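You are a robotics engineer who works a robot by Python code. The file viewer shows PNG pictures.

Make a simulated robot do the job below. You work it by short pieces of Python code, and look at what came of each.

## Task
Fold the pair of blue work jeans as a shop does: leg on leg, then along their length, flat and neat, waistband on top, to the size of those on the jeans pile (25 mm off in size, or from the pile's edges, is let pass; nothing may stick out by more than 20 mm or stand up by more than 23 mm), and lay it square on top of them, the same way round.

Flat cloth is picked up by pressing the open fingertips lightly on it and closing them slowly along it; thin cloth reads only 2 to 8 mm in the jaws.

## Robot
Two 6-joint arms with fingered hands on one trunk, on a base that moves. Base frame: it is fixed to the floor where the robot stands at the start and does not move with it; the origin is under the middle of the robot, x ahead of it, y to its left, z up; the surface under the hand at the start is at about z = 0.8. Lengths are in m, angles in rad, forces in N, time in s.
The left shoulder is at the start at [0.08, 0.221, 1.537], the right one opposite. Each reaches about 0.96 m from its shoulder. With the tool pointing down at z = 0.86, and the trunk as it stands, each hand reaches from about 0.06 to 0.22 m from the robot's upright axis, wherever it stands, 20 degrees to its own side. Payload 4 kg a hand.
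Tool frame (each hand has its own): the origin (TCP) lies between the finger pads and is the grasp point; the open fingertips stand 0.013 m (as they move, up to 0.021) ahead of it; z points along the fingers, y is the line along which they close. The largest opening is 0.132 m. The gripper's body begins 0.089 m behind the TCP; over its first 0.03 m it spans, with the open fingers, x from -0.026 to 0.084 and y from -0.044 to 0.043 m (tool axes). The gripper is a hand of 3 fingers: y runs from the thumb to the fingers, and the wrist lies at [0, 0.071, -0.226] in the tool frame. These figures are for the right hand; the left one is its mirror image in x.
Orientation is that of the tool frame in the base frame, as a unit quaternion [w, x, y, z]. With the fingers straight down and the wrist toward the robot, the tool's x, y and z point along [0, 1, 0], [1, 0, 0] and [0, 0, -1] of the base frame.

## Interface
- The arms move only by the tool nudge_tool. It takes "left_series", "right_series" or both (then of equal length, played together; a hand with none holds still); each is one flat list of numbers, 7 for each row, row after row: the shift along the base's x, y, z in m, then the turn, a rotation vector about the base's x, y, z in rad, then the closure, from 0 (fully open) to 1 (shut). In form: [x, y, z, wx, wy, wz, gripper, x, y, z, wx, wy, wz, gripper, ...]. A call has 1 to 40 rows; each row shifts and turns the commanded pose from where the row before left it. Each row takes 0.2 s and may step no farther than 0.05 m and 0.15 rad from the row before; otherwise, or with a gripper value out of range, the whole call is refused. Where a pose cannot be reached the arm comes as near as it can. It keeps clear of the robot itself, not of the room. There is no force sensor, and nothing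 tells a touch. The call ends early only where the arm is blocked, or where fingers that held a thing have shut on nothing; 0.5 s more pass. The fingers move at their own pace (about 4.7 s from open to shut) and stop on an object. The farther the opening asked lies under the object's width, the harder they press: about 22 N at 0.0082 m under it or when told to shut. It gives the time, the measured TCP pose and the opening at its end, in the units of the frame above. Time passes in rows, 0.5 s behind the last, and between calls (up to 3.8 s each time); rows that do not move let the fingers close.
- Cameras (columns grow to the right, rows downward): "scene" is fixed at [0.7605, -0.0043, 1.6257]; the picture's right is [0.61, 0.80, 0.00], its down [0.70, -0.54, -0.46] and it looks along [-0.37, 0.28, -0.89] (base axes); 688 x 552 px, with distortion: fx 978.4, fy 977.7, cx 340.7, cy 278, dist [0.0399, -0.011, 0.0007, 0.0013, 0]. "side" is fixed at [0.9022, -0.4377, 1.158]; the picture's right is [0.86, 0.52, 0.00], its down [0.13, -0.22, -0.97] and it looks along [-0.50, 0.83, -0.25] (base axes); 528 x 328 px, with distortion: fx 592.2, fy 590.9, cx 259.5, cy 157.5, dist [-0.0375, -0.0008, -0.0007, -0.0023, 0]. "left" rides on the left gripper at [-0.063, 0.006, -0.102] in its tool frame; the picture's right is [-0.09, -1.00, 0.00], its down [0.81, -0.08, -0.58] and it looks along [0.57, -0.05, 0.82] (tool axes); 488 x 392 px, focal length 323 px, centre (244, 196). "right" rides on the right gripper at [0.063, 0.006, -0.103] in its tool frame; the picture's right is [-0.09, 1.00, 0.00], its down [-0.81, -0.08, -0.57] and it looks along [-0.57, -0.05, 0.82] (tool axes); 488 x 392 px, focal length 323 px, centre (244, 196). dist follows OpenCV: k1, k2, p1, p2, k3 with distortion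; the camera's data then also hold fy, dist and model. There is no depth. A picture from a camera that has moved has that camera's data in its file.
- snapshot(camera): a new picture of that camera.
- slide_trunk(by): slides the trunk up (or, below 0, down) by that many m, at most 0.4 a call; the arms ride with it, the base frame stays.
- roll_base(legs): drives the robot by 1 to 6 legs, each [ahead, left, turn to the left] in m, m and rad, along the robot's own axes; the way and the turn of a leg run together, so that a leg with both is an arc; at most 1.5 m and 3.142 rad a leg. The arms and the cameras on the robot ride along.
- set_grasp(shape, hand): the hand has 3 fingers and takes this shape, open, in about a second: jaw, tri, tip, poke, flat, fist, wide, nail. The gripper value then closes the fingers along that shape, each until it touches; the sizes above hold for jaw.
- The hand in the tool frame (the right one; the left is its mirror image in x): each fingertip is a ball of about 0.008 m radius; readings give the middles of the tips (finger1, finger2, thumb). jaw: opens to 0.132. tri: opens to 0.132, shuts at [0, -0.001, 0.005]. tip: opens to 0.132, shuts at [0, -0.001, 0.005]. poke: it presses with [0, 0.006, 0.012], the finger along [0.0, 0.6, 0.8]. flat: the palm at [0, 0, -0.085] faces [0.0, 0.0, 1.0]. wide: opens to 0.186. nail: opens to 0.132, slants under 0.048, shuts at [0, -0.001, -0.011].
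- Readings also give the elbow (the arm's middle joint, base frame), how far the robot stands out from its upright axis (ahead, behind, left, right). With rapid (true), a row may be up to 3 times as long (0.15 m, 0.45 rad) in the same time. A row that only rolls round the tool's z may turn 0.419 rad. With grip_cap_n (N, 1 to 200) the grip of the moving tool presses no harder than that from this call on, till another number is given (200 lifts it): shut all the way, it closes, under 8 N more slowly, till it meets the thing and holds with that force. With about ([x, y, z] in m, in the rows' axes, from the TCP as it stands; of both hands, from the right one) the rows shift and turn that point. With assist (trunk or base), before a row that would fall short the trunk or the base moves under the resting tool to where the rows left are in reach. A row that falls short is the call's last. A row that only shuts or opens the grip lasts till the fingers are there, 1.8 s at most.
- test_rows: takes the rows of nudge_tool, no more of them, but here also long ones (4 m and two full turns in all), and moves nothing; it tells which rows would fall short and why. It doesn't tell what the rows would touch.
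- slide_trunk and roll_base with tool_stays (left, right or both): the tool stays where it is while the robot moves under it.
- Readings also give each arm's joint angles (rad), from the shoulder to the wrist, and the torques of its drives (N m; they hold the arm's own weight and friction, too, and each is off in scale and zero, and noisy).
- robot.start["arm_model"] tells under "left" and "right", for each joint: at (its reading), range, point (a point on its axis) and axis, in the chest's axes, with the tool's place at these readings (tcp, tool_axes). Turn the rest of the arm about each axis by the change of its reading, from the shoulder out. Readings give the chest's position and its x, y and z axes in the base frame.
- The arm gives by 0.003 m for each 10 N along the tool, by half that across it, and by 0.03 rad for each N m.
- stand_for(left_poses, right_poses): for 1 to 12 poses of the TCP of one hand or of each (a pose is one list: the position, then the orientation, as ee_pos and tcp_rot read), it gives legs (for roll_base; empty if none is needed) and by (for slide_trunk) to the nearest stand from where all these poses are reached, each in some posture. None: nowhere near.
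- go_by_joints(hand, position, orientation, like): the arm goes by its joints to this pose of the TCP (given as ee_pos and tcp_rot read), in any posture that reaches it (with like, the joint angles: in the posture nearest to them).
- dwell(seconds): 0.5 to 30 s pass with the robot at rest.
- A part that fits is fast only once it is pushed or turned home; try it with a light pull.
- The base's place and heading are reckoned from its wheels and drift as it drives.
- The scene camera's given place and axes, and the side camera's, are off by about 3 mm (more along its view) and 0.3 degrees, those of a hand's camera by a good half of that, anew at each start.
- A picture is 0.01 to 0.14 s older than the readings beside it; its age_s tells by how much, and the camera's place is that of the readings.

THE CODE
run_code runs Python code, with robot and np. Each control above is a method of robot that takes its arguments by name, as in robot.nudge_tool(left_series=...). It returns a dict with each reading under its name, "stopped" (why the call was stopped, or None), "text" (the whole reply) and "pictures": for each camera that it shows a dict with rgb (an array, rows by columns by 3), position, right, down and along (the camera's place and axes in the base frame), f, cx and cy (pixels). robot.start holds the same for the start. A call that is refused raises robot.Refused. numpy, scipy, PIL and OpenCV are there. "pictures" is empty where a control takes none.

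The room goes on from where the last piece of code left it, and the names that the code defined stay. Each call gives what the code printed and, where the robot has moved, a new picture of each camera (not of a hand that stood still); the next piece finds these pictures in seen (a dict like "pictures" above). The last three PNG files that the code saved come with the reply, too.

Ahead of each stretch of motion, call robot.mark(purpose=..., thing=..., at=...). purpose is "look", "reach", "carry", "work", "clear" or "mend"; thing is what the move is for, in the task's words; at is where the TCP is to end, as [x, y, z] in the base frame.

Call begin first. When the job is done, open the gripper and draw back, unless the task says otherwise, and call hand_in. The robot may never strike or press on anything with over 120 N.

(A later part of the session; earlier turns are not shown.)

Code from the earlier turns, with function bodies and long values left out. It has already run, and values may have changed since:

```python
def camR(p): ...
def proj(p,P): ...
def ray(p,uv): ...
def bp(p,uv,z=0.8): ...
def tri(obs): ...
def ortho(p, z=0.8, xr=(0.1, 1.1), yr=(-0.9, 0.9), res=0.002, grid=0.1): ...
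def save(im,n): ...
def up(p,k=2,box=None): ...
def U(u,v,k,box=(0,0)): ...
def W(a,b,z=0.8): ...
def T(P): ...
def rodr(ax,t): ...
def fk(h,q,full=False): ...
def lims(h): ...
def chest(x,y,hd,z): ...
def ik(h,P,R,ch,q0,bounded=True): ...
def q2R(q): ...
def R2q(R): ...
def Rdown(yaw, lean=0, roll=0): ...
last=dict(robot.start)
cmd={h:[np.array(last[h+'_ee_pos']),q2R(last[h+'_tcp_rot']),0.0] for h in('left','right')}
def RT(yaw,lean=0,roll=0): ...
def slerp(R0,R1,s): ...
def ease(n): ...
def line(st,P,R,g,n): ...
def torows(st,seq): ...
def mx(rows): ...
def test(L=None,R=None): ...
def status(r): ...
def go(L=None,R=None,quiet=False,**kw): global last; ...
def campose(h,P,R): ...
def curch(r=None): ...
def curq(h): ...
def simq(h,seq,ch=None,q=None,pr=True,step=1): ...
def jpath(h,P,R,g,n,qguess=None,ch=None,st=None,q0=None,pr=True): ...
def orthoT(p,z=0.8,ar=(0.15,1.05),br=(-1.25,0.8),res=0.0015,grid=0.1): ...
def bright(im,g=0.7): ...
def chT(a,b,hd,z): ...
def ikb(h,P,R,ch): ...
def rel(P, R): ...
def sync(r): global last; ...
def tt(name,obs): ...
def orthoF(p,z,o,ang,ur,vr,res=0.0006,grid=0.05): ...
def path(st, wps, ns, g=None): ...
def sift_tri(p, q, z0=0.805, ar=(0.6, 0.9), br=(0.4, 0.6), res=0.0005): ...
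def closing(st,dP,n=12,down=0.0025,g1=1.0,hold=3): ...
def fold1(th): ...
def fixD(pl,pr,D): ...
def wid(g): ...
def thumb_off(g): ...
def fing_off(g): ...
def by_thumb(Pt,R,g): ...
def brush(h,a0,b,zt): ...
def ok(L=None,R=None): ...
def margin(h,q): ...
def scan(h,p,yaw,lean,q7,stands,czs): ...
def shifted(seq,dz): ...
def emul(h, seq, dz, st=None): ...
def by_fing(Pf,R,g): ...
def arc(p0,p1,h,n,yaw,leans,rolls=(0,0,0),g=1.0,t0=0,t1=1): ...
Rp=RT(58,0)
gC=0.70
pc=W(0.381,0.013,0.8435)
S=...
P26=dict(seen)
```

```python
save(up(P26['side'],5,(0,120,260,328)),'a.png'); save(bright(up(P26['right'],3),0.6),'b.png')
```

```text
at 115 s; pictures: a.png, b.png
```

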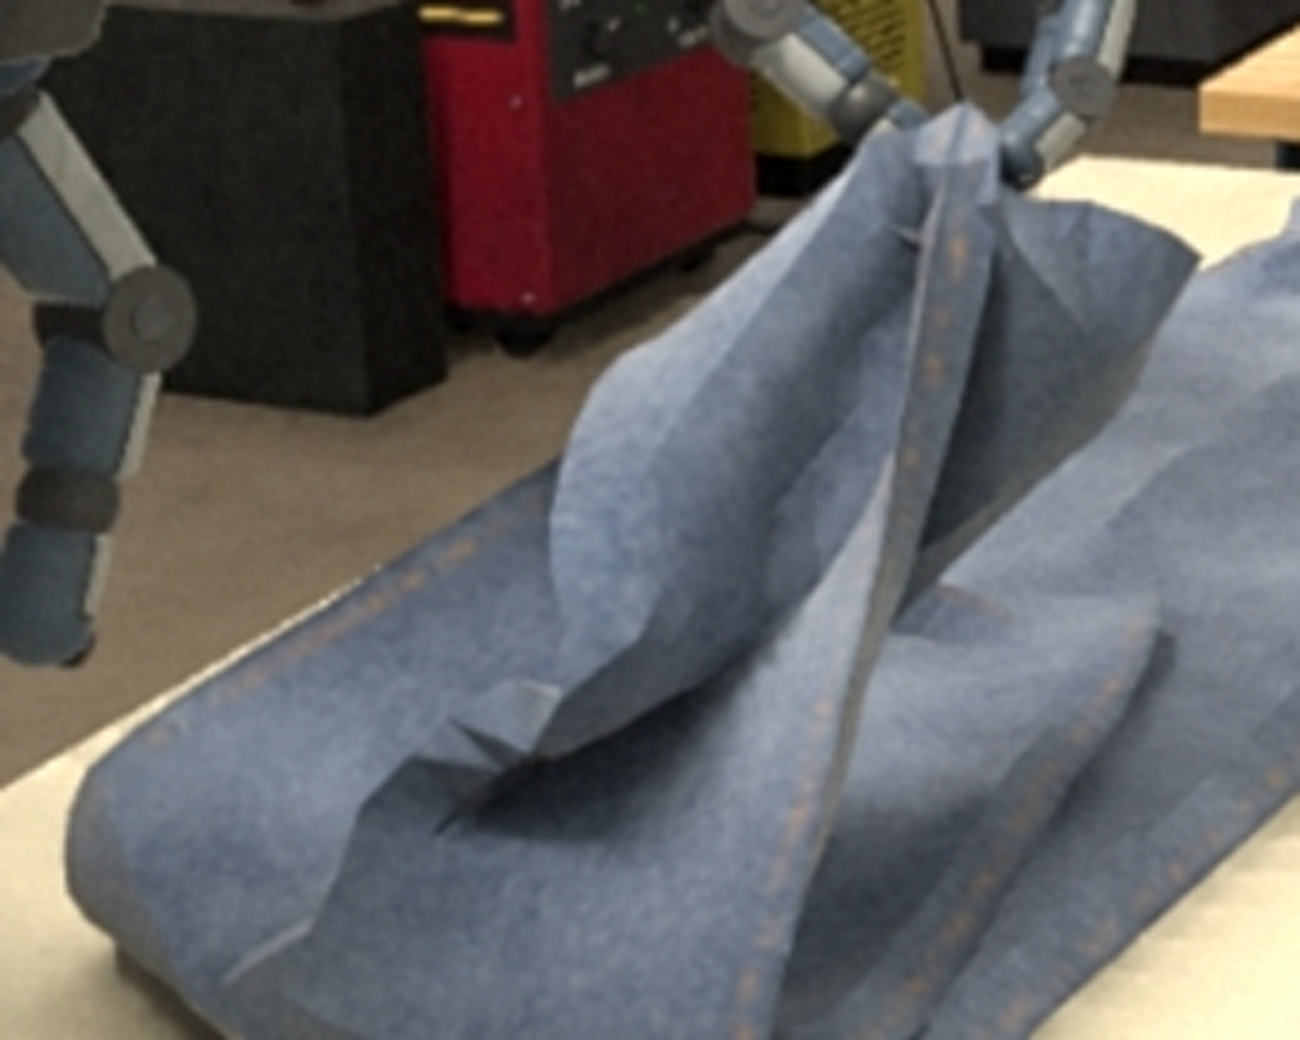

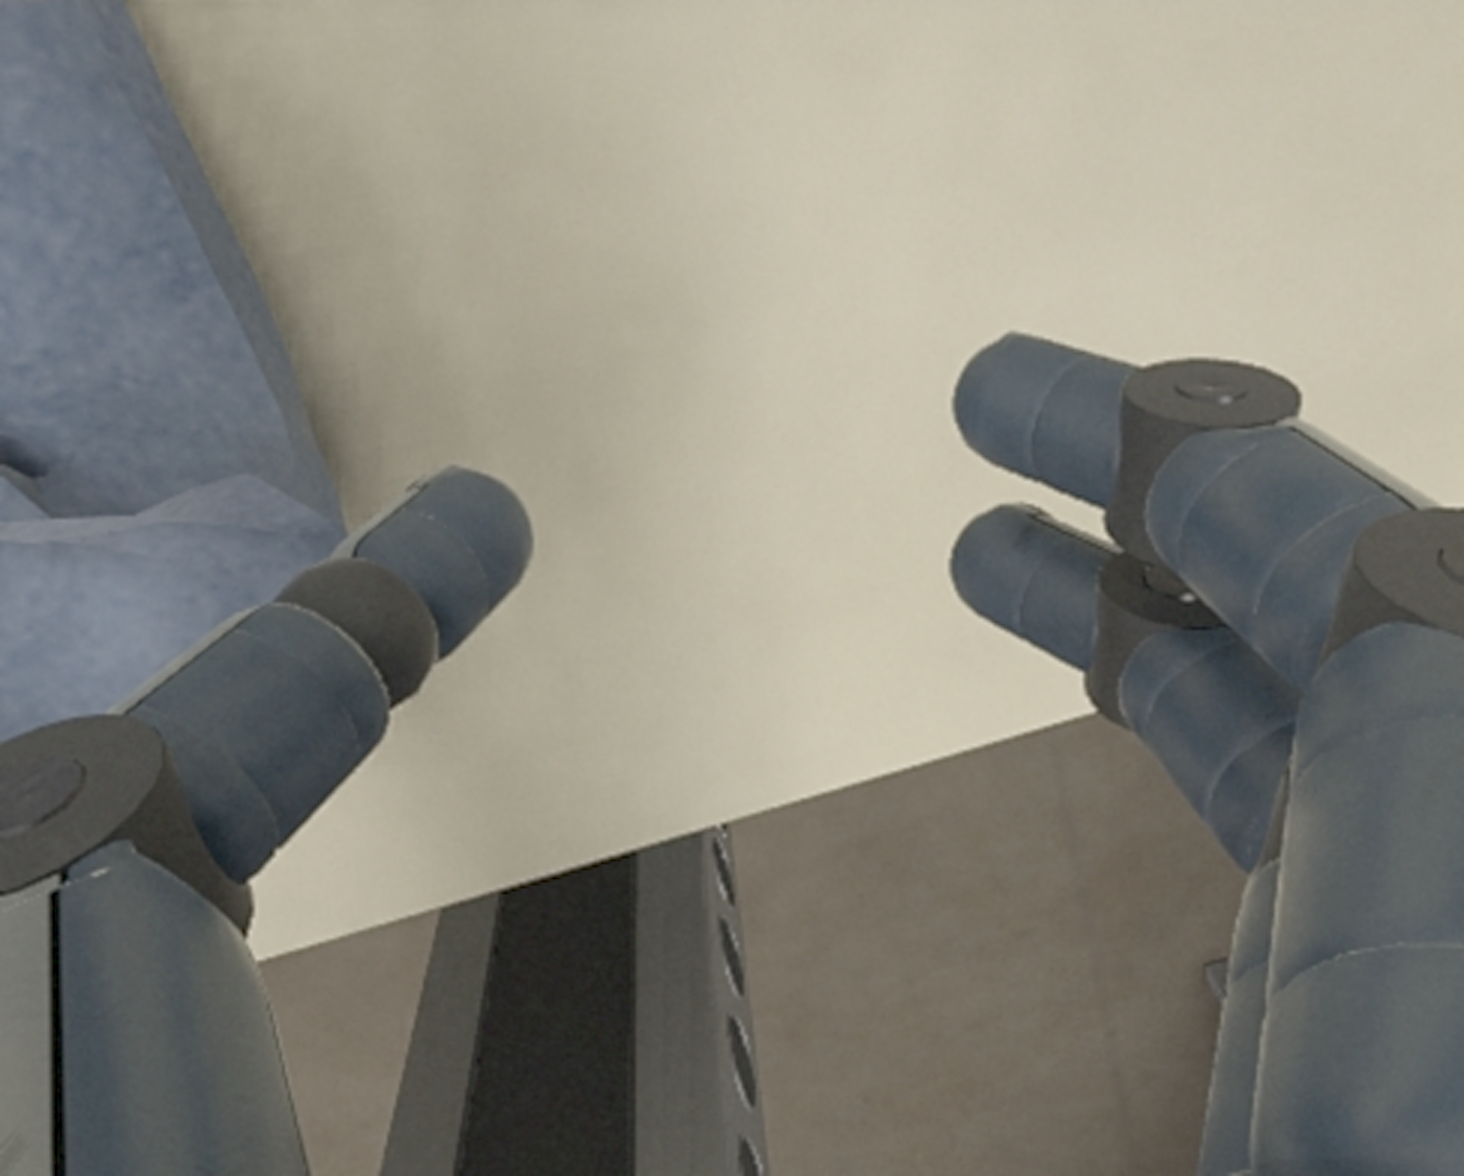

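```python
S=[tuple(cmd['left'])]*4
r=go(L=S,grip_cap_n=2)
```

```text
t 116.3 stopped stopped in row 4 (left hand): the held thing left the tool; the commanded pose is now the measured one base [-0.0461, -0.0083, 0.214] chest [-0.0436, -0.0099, 1.4993]
left abz [0.4855 0.0051 0.9841] err [ 0.0005  0.0001 -0.0009] rot [-0.007  0.001 -0.001] w 0.0 q [-0.18, 0.138, 0.0, 1.667, 0.895, -1.789, 0.922] 
   tq [-0.72, 10.31, -0.03, 6.38, 0.56, -0.01, -0.26] tips [[-0.0117, 0.0067, 0.0048], [0.0114, 0.0044, 0.0049], [-0.0007, -0.0064, 0.0036]]
right abz [ 0.41   -0.2698  0.9596] err [ 0.      0.0002 -0.0004] rot [-0.001 -0.003  0.001] w 0.0526 q [0.262, -0.045, 0.0, 1.925, 0.63, -1.784, 1.646] 
   tq [0.25, 11.17, -0.85, 7.14, 0.25, 0.23, -0.11] tips [[0.0115, 0.0342, 0.0061], [-0.0117, 0.0345, 0.0049], [-0.0001, -0.0351, 0.0043]]
t: 116.3
left_ee_pos: [0.4733, 0.1084, 0.9841]
left_tcp_rot: [0.263, 0.294, 0.915, -0.088]
left_grip_width: 0.0
left_shape: jaw
left_fingertips: [[-0.0117, 0.0067, 0.0048], [0.0114, 0.0044, 0.0049], [-0.0007, -0.0064, 0.0036]]
left_joint angles: [-0.18, 0.138, 0.0, 1.667, 0.895, -1.789, 0.922]
left_joint torques: [-0.72, 10.31, -0.03, 6.38, 0.56, -0.01, -0.26]
left_elbow: [0.074, 0.226, 1.133]
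right_ee_pos: [0.4581, -0.1763, 0.9596]
right_tcp_rot: [0.044, 0.998, 0.005, 0.045]
right_grip_width: 0.0526
right_shape: jaw
right_fingertips: [[0.0115, 0.0342, 0.0061], [-0.0117, 0.0345, 0.0049], [-0.0001, -0.0351, 0.0043]]
right_joint angles: [0.262, -0.045, 0.0, 1.925, 0.63, -1.784, 1.646]
right_joint torques: [0.25, 11.17, -0.85, 7.14, 0.25, 0.23, -0.11]
right_elbow: [0.099, -0.21, 1.123]
left joints allow a turn about the tool's z of: [0.524, -1.92]
trunk travel left (down, up): [-0.752, 0.088]
robot x, y, heading: [-0.0461, -0.0083, 0.214]
stands out: [0.57, 0.29, 0.3, 0.37]
chest position: [-0.0436, -0.0099, 1.4993]
chest axes: [[0.9775, 0.2109, -0.0019], [-0.2109, 0.9775, 0.0003], [0.002, 0.0001, 1.0]]
stopped in row 4 (left hand): the held thing left the tool; the commanded pose is now the measured one
at 116 s; pictures: scene, left, side
```

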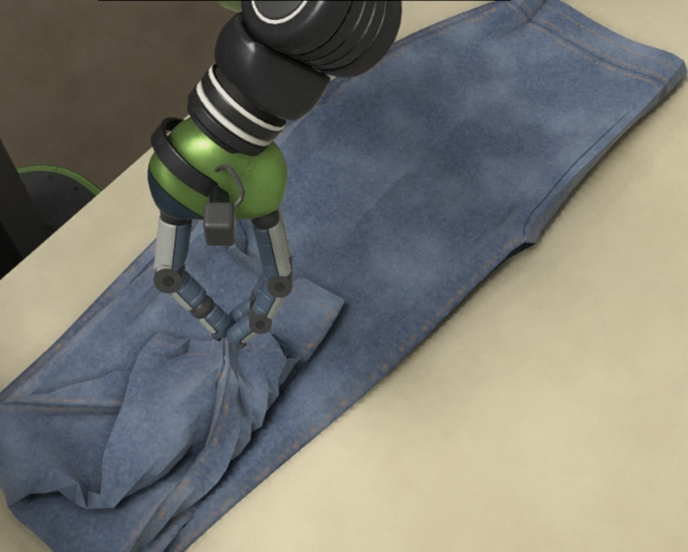

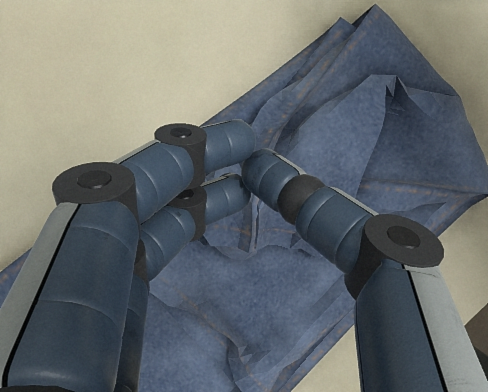

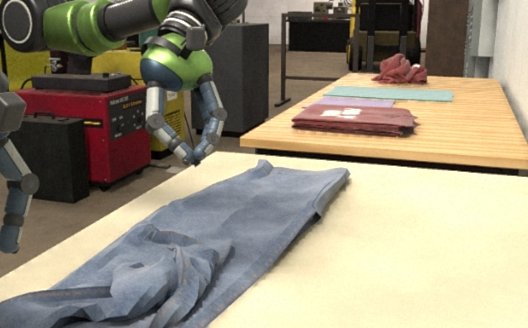

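```python
P27=dict(seen)
cmd['left']=[np.array(last['left_ee_pos']),q2R(last['left_tcp_rot']),1.0]
save(bright(up(P27['scene'],4,(0,260,360,552)),0.6),'a.png')
save(up(P27['side'],6,(0,200,260,328)),'b.png')
save(bright(up(P27['left'],4,(150,0,488,330)),0.6),'c.png')
```

```text
at 116 s; pictures: a.png, b.png, c.png
```

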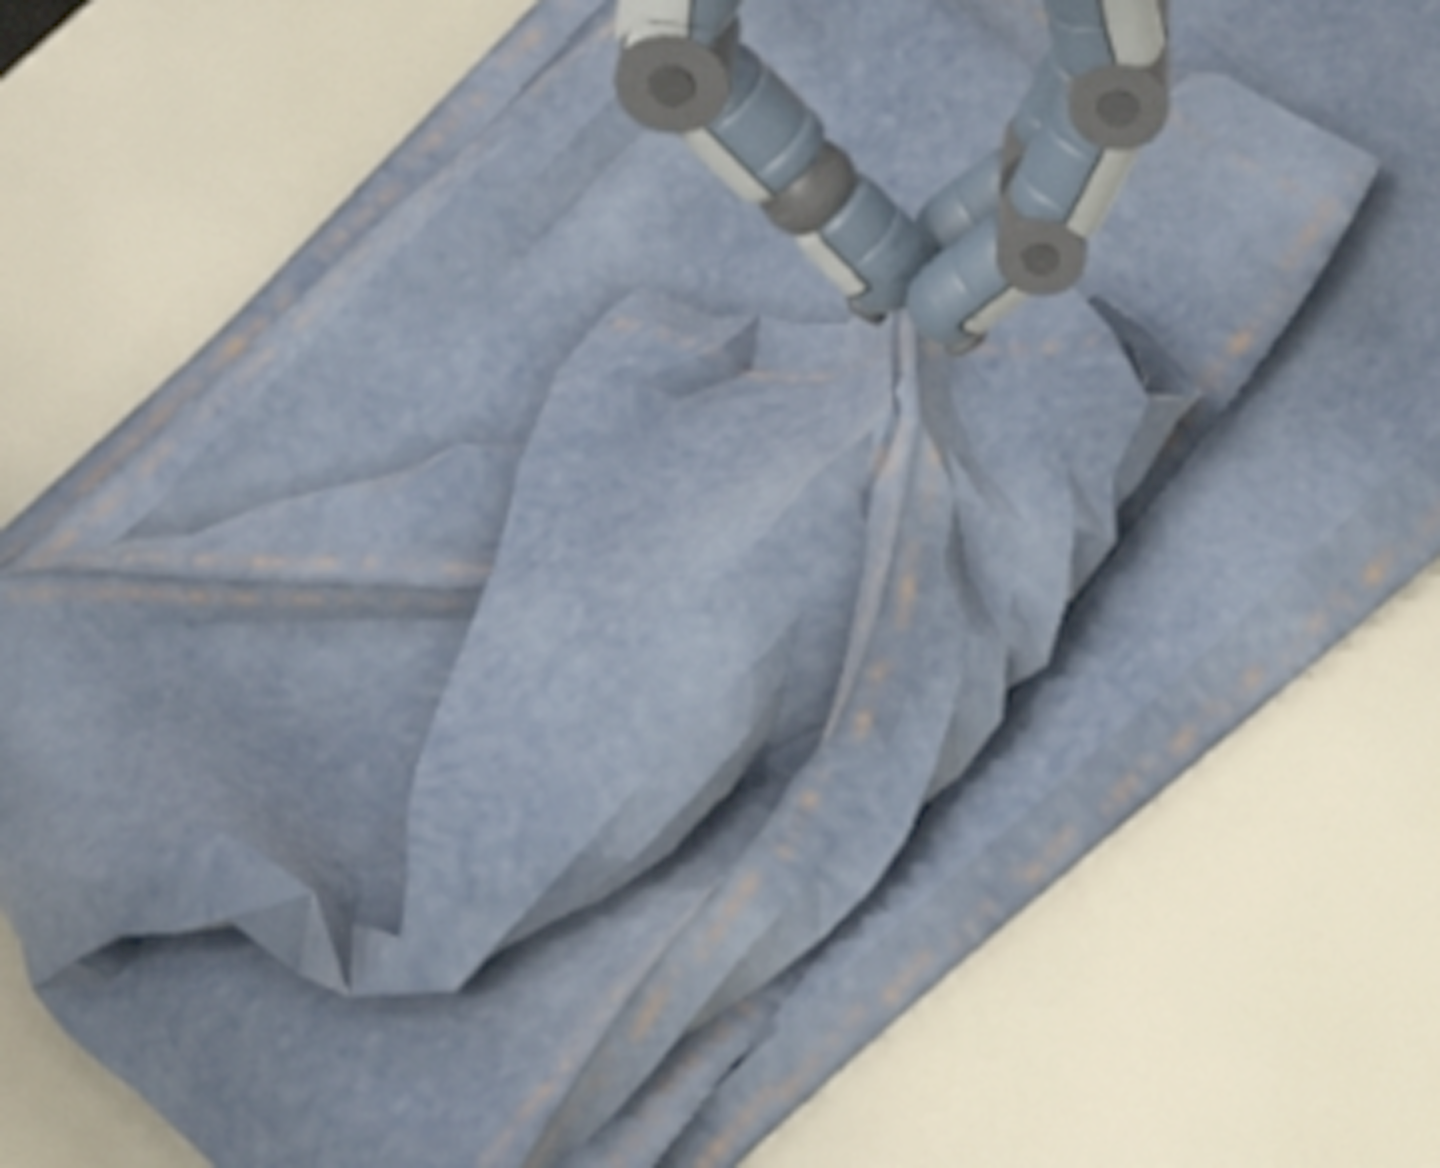

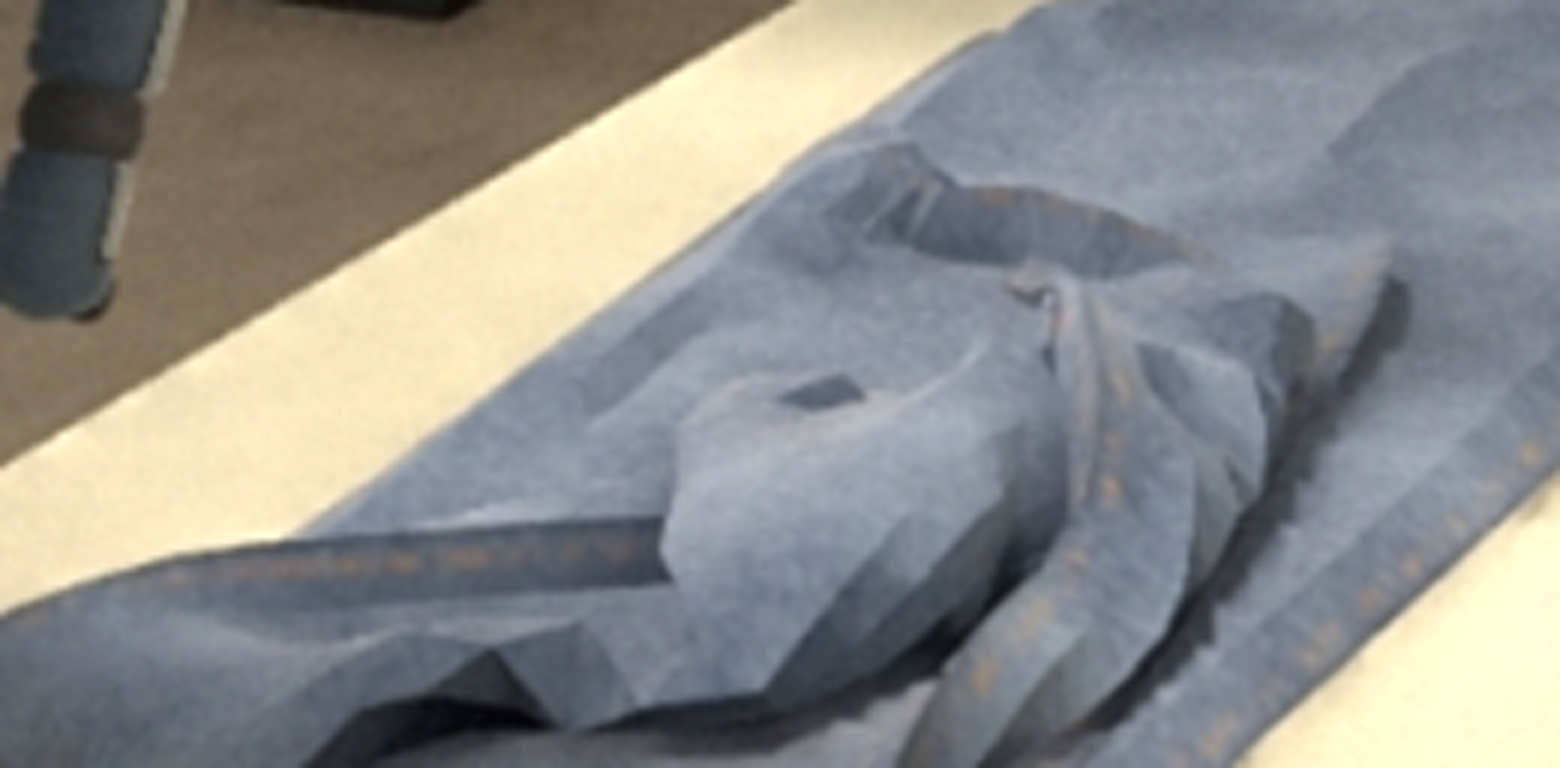

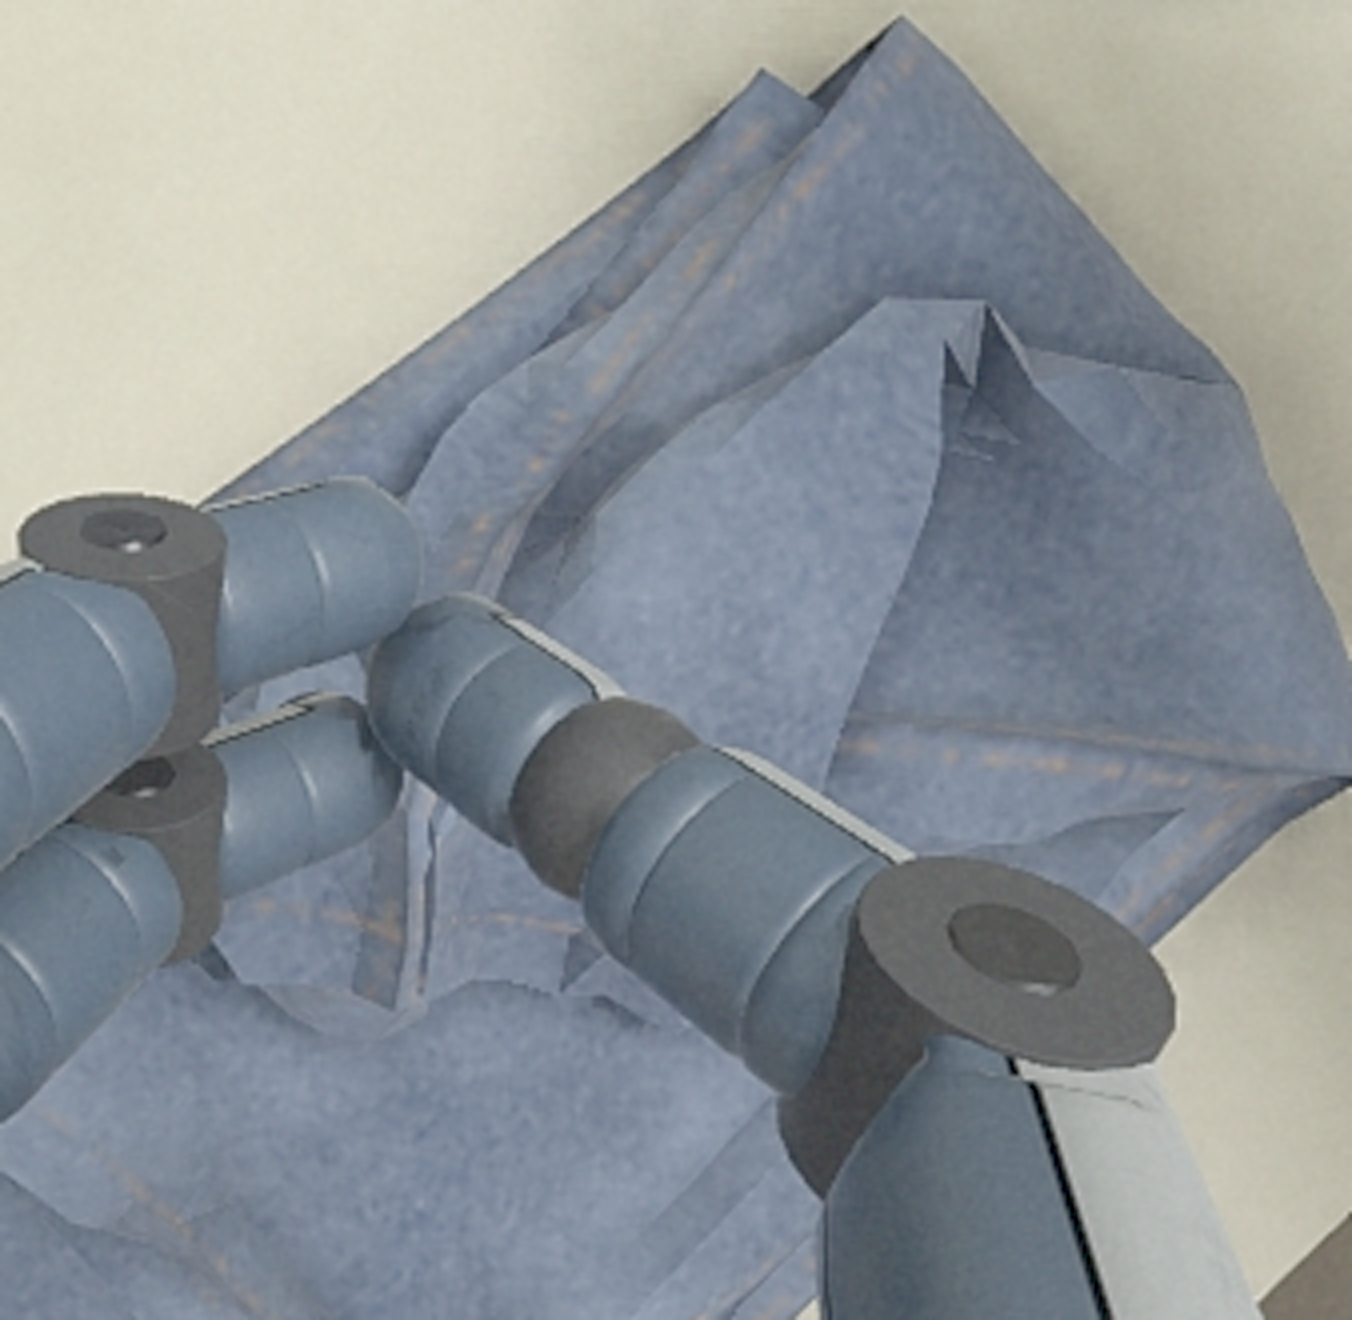

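```python
def curve3d(p,uvs,q,poly,zs=np.arange(0.80,0.90,0.0005)):
    poly=np.array(poly,float); dense=np.vstack([np.linspace(poly[i],poly[i+1],60) for i in range(len(poly)-1)]); out=[]
    for uv in uvs:
        X=np.array([bp(p,[uv],z)[0] for z in zs]); pr=proj(q,X)
        d=np.linalg.norm(pr[:,None]-dense[None],axis=2).min(1); k=d.argmin(); out.append(np.r_[T(X[k]),d[k],(d<d[k]+1).sum()*0.0005])
    return np.array(out)
s7,d7,l7=P27['scene'],P27['side'],P27['left']
in_sc=[U(*p,4,(0,260)) for p in [(905,320),(910,400),(890,500),(865,600),(835,720),(790,800),(720,900)]]
in_sd=[U(*p,6,(0,200)) for p in [(1040,268),(1075,290),(1095,370),(1090,450),(1070,520),(1030,580),(960,660),(910,740)]]
in_l=[U(*p,4,(150,0)) for p in [(410,1010),(425,900),(415,800),(440,700),(490,580),(540,490),(620,400),(720,280),(830,130)]]
print(curve3d(s7,in_sc,d7,in_sd)); print(curve3d(s7,in_sc,l7,in_l))
out_sc=[U(*p,4,(0,260)) for p in [(100,578),(250,582),(400,587),(480,590)]]
print(curve3d(s7,out_sc,d7,[U(*p,6,(0,200)) for p in [(0,612),(130,562),(300,538),(660,517),(760,512)]]))
print(curve3d(s7,out_sc,l7,[U(*p,4,(150,0)) for p in [(1350,775),(1100,742),(850,715),(750,705)]]))
tt('corner',[(s7,U(903,312,4,(0,260))),(d7,U(1035,268,6,(0,200))),(l7,U(408,1008,4,(150,0)))])
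```

```text
[[ 0.4416  0.0333  0.849   2.3897  0.0075]
 [ 0.4568  0.0194  0.853   0.042   0.0035]
 [ 0.4714 -0.0012  0.859   0.0547  0.0065]
 [ 0.4832 -0.0208  0.8605  0.0749  0.008 ]
 [ 0.495  -0.0425  0.856   0.0563  0.04  ]
 [ 0.5062 -0.0633  0.8765  0.0669  0.0175]
 [ 0.5168 -0.0887  0.899   0.0554  0.0095]]
[[ 0.4259  0.0437  0.8085  4.7196  0.03  ]
 [ 0.4372  0.0321  0.8     7.1371  0.0445]
 [ 0.4582  0.0069  0.8215  0.0418  0.0365]
 [ 0.4731 -0.0151  0.8305  0.0675  0.013 ]
 [ 0.4799 -0.0349  0.809   0.0348  0.0135]
 [ 0.4876 -0.0551  0.8175  0.1332  0.011 ]
 [ 0.4912 -0.0799  0.8165  0.1225  0.007 ]]
[[ 0.3483 -0.1176  0.8375  0.1395  0.0035]
 [ 0.3722 -0.0976  0.8355  0.433   0.0045]
 [ 0.3956 -0.0774  0.8315  0.4567  0.0045]
 [ 0.4085 -0.0666  0.83    0.3761  0.004 ]]
[[ 0.3546 -0.1184  0.85    0.1918  0.0045]
 [ 0.3786 -0.0988  0.849   0.1067  0.004 ]
 [ 0.4019 -0.079   0.846   0.1118  0.004 ]
 [ 0.4144 -0.0684  0.844   0.1193  0.0045]]
corner [0.4371 0.0369 0.8461] [[0.0, -2.4], [-3.1, 0.1], [-4.6, -4.4]]
at 116 s; pictures: none, as the robot has not moved
```

```python
Rp=RT(42,0,-8); gC=0.70; pc=W(0.468,0.002,0.856)
S=path(cmd['left'],[(pc+[0,0,0.03],Rp,gC)],[8])
simq('left',S+[(pc,Rp,gC)],step=4)
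if ok(S):
    robot.mark(purpose='mend',thing='twisted leg: its inner seam',at=list(pc))
    r=go(L=S,grip_cap_n=200)
```

```text
0 [-0.19  0.16  1.62  0.87 -1.8   0.94] 0.0000
4 [-0.26  0.23  1.44  0.75 -1.81  1.02] 0.0000
8 [-0.3   0.32  1.14  0.66 -1.73  1.  ] 0.0000
L 8 (np.float64(0.0125), np.float64(0.053))
every row is in reach
t 118.8 stopped None base [-0.0461, -0.0083, 0.214] chest [-0.0433, -0.0101, 1.4993]
left abz [0.4674 0.0024 0.8857] err [-0.0006  0.0004 -0.0003] rot [ 0.003 -0.     0.   ] w 0.0382 q [-0.305, 0.293, 0.0, 1.267, 0.672, -1.798, 1.066] 
   tq [-0.29, 13.47, 0.02, 6.2, 0.43, -0.37, -0.21] tips [[-0.0116, 0.0264, 0.0051], [0.0118, 0.0272, 0.0059], [-0.0005, -0.0291, 0.005]]
right abz [ 0.4099 -0.27    0.9596] err [-0.0001 -0.     -0.0004] rot [-0.001 -0.003  0.001] w 0.0526 q [0.264, -0.047, 0.0, 1.927, 0.63, -1.784, 1.646] 
   tq [0.47, 12.14, -0.43, 6.72, 0.27, 0.1, -0.07] tips [[0.0115, 0.0342, 0.0061], [-0.0117, 0.0345, 0.0049], [-0.0001, -0.0351, 0.0043]]
at 119 s; pictures: scene, left, side
```

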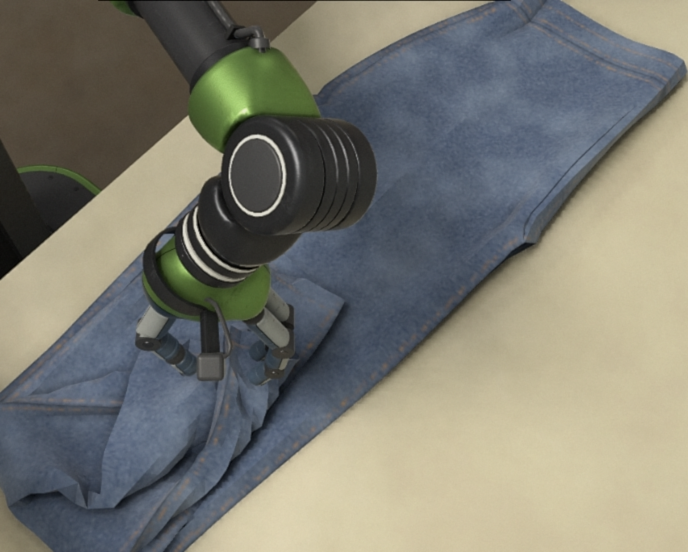

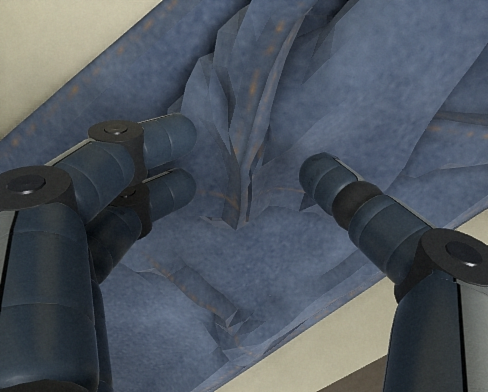

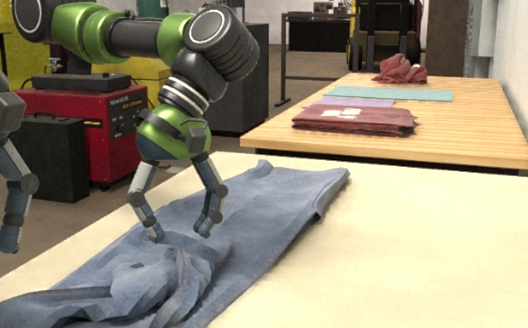

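```python
P28=dict(seen); l8=P28['left']
save(bright(up(l8,5,(170,0,350,260)),0.6),'a.png')
in_l8=[(240,228),(244,200),(241,172),(248,140),(258,105),(275,60),(297,15)]
print(curve3d(s7,in_sc,l8,in_l8))
print(curve3d(l8,in_l8,d7,in_sd))
tt('corner',[(l8,(240,228)),(l7,U(408,1008,4,(150,0)))])
```

```text
[[ 0.4226  0.0459  0.8     2.5241  0.011 ]
 [ 0.4372  0.0321  0.8     1.6063  0.0085]
 [ 0.4605  0.0055  0.828   0.1247  0.016 ]
 [ 0.4751 -0.0162  0.8365  0.0985  0.0105]
 [ 0.4824 -0.0362  0.817   0.1341  0.0095]
 [ 0.4876 -0.0551  0.8175  4.5824  0.009 ]
 [ 0.4861 -0.0781  0.8    47.1754  0.0015]]
[[ 0.4336  0.0358  0.8485  7.0053  0.0145]
 [ 0.4473  0.0203  0.855   3.156   0.0095]
 [ 0.4602  0.0103  0.858   0.0274  0.0035]
 [ 0.4705 -0.0033  0.863   0.0461  0.0035]
 [ 0.4792 -0.0165  0.8665  0.0787  0.0145]
 [ 0.4878 -0.0319  0.871   0.0657  0.014 ]
 [ 0.4903 -0.052   0.8305  0.053   0.0125]]
corner [0.4321 0.0368 0.8459] [[0.5, 0.1], [-0.3, -0.1]]
at 119 s; pictures: a.png
```

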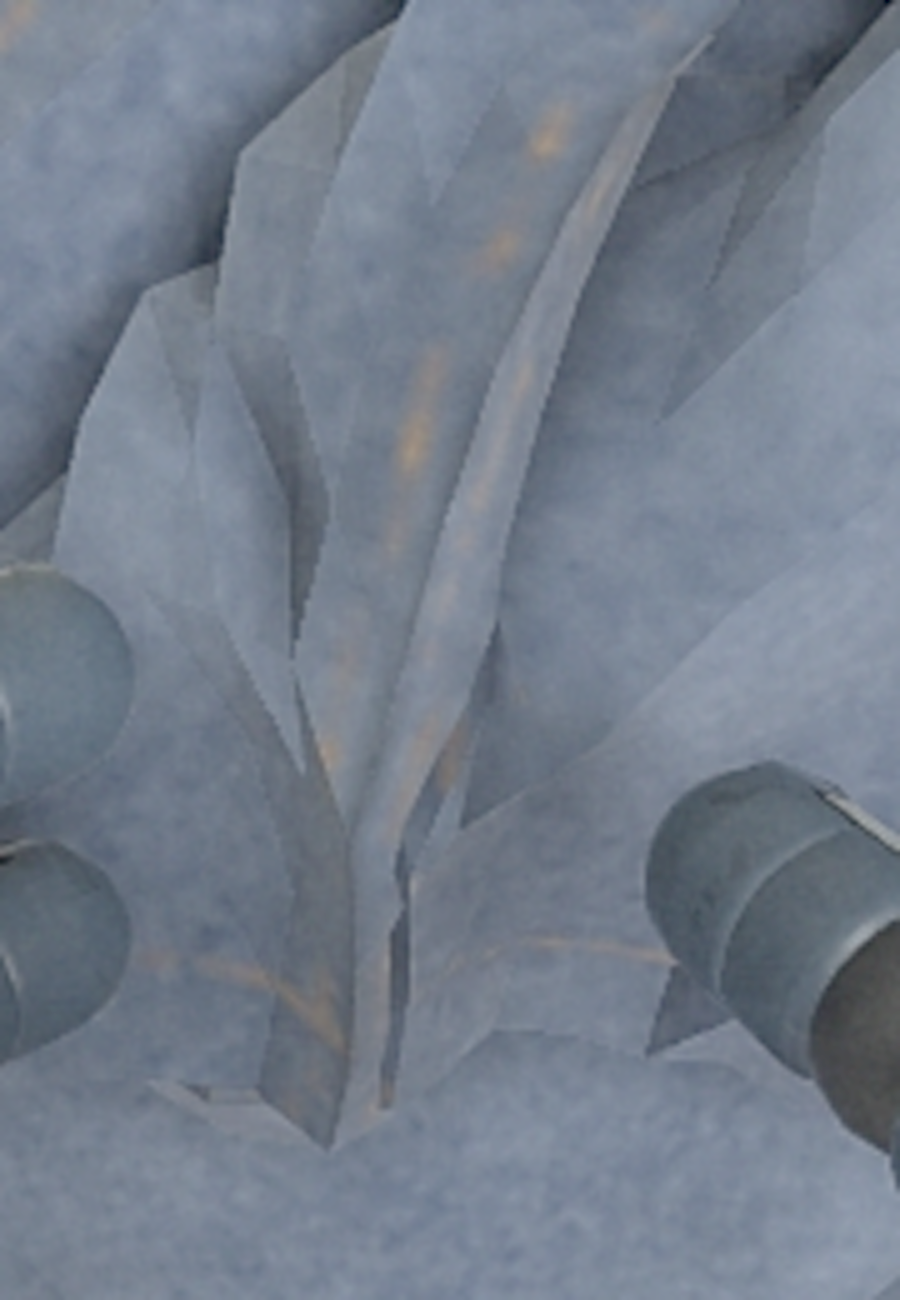

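```python
pc=W(0.475,-0.011,0.8485)
S=path(cmd['left'],[(pc+[0,0,0.012],Rp,gC),(pc,Rp,gC)],[3,2])
S+=closing(list(S[-1]),np.zeros(3),n=8,down=0.0,hold=3)
S+=path(list(S[-1]),[(W(0.485,-0.012,0.885),RT(40,0,-14),1),(W(0.505,-0.02,0.925),RT(36,0,-22),1)],[3,4])
if ok(S): r=go(L=S)
```

```text
L 24 (np.float64(0.0132), np.float64(0.039))
every row is in reach
t 124.5 stopped None base [-0.0461, -0.0083, 0.214] chest [-0.0432, -0.01, 1.4993]
left abz [ 0.5046 -0.0197  0.9259] err [-0.0004  0.0003  0.0009] rot [-0.004  0.    -0.   ] w 0.0054 q [-0.262, 0.309, 0.0, 1.319, 0.777, -1.791, 0.864] 
   tq [-0.55, 13.38, 0.03, 6.85, 0.57, -0.2, -0.22] tips [[-0.0119, 0.0054, 0.0035], [0.012, 0.0069, 0.0039], [0.0, -0.0051, 0.0006]]
right abz [ 0.41   -0.2699  0.9596] err [ 0.      0.0001 -0.0004] rot [-0.001 -0.003  0.001] w 0.0526 q [0.264, -0.047, 0.0, 1.927, 0.63, -1.784, 1.646] 
   tq [0.53, 11.18, 0.02, 7.39, 0.24, 0.2, -0.07] tips [[0.0115, 0.0342, 0.0061], [-0.0117, 0.0345, 0.0049], [-0.0001, -0.0351, 0.0043]]
at 125 s; pictures: scene, left, side
```

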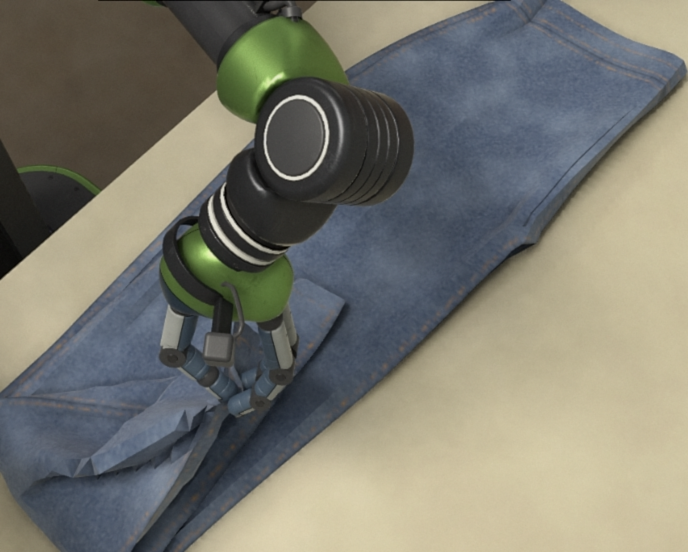

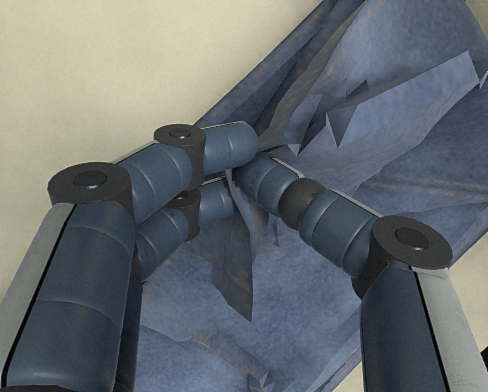

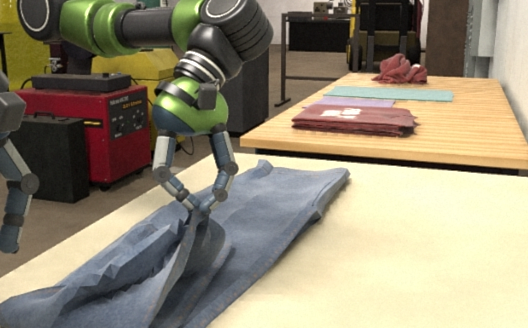

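```python
P29=dict(seen)
save(bright(up(P29['scene'],4,(0,260,360,552)),0.6),'a.png')
save(up(P29['side'],6,(0,170,260,328)),'b.png')
save(bright(up(P29['left'],4,(150,0,488,392)),0.6),'c.png')
```

```text
at 125 s; pictures: a.png, b.png, c.png
```

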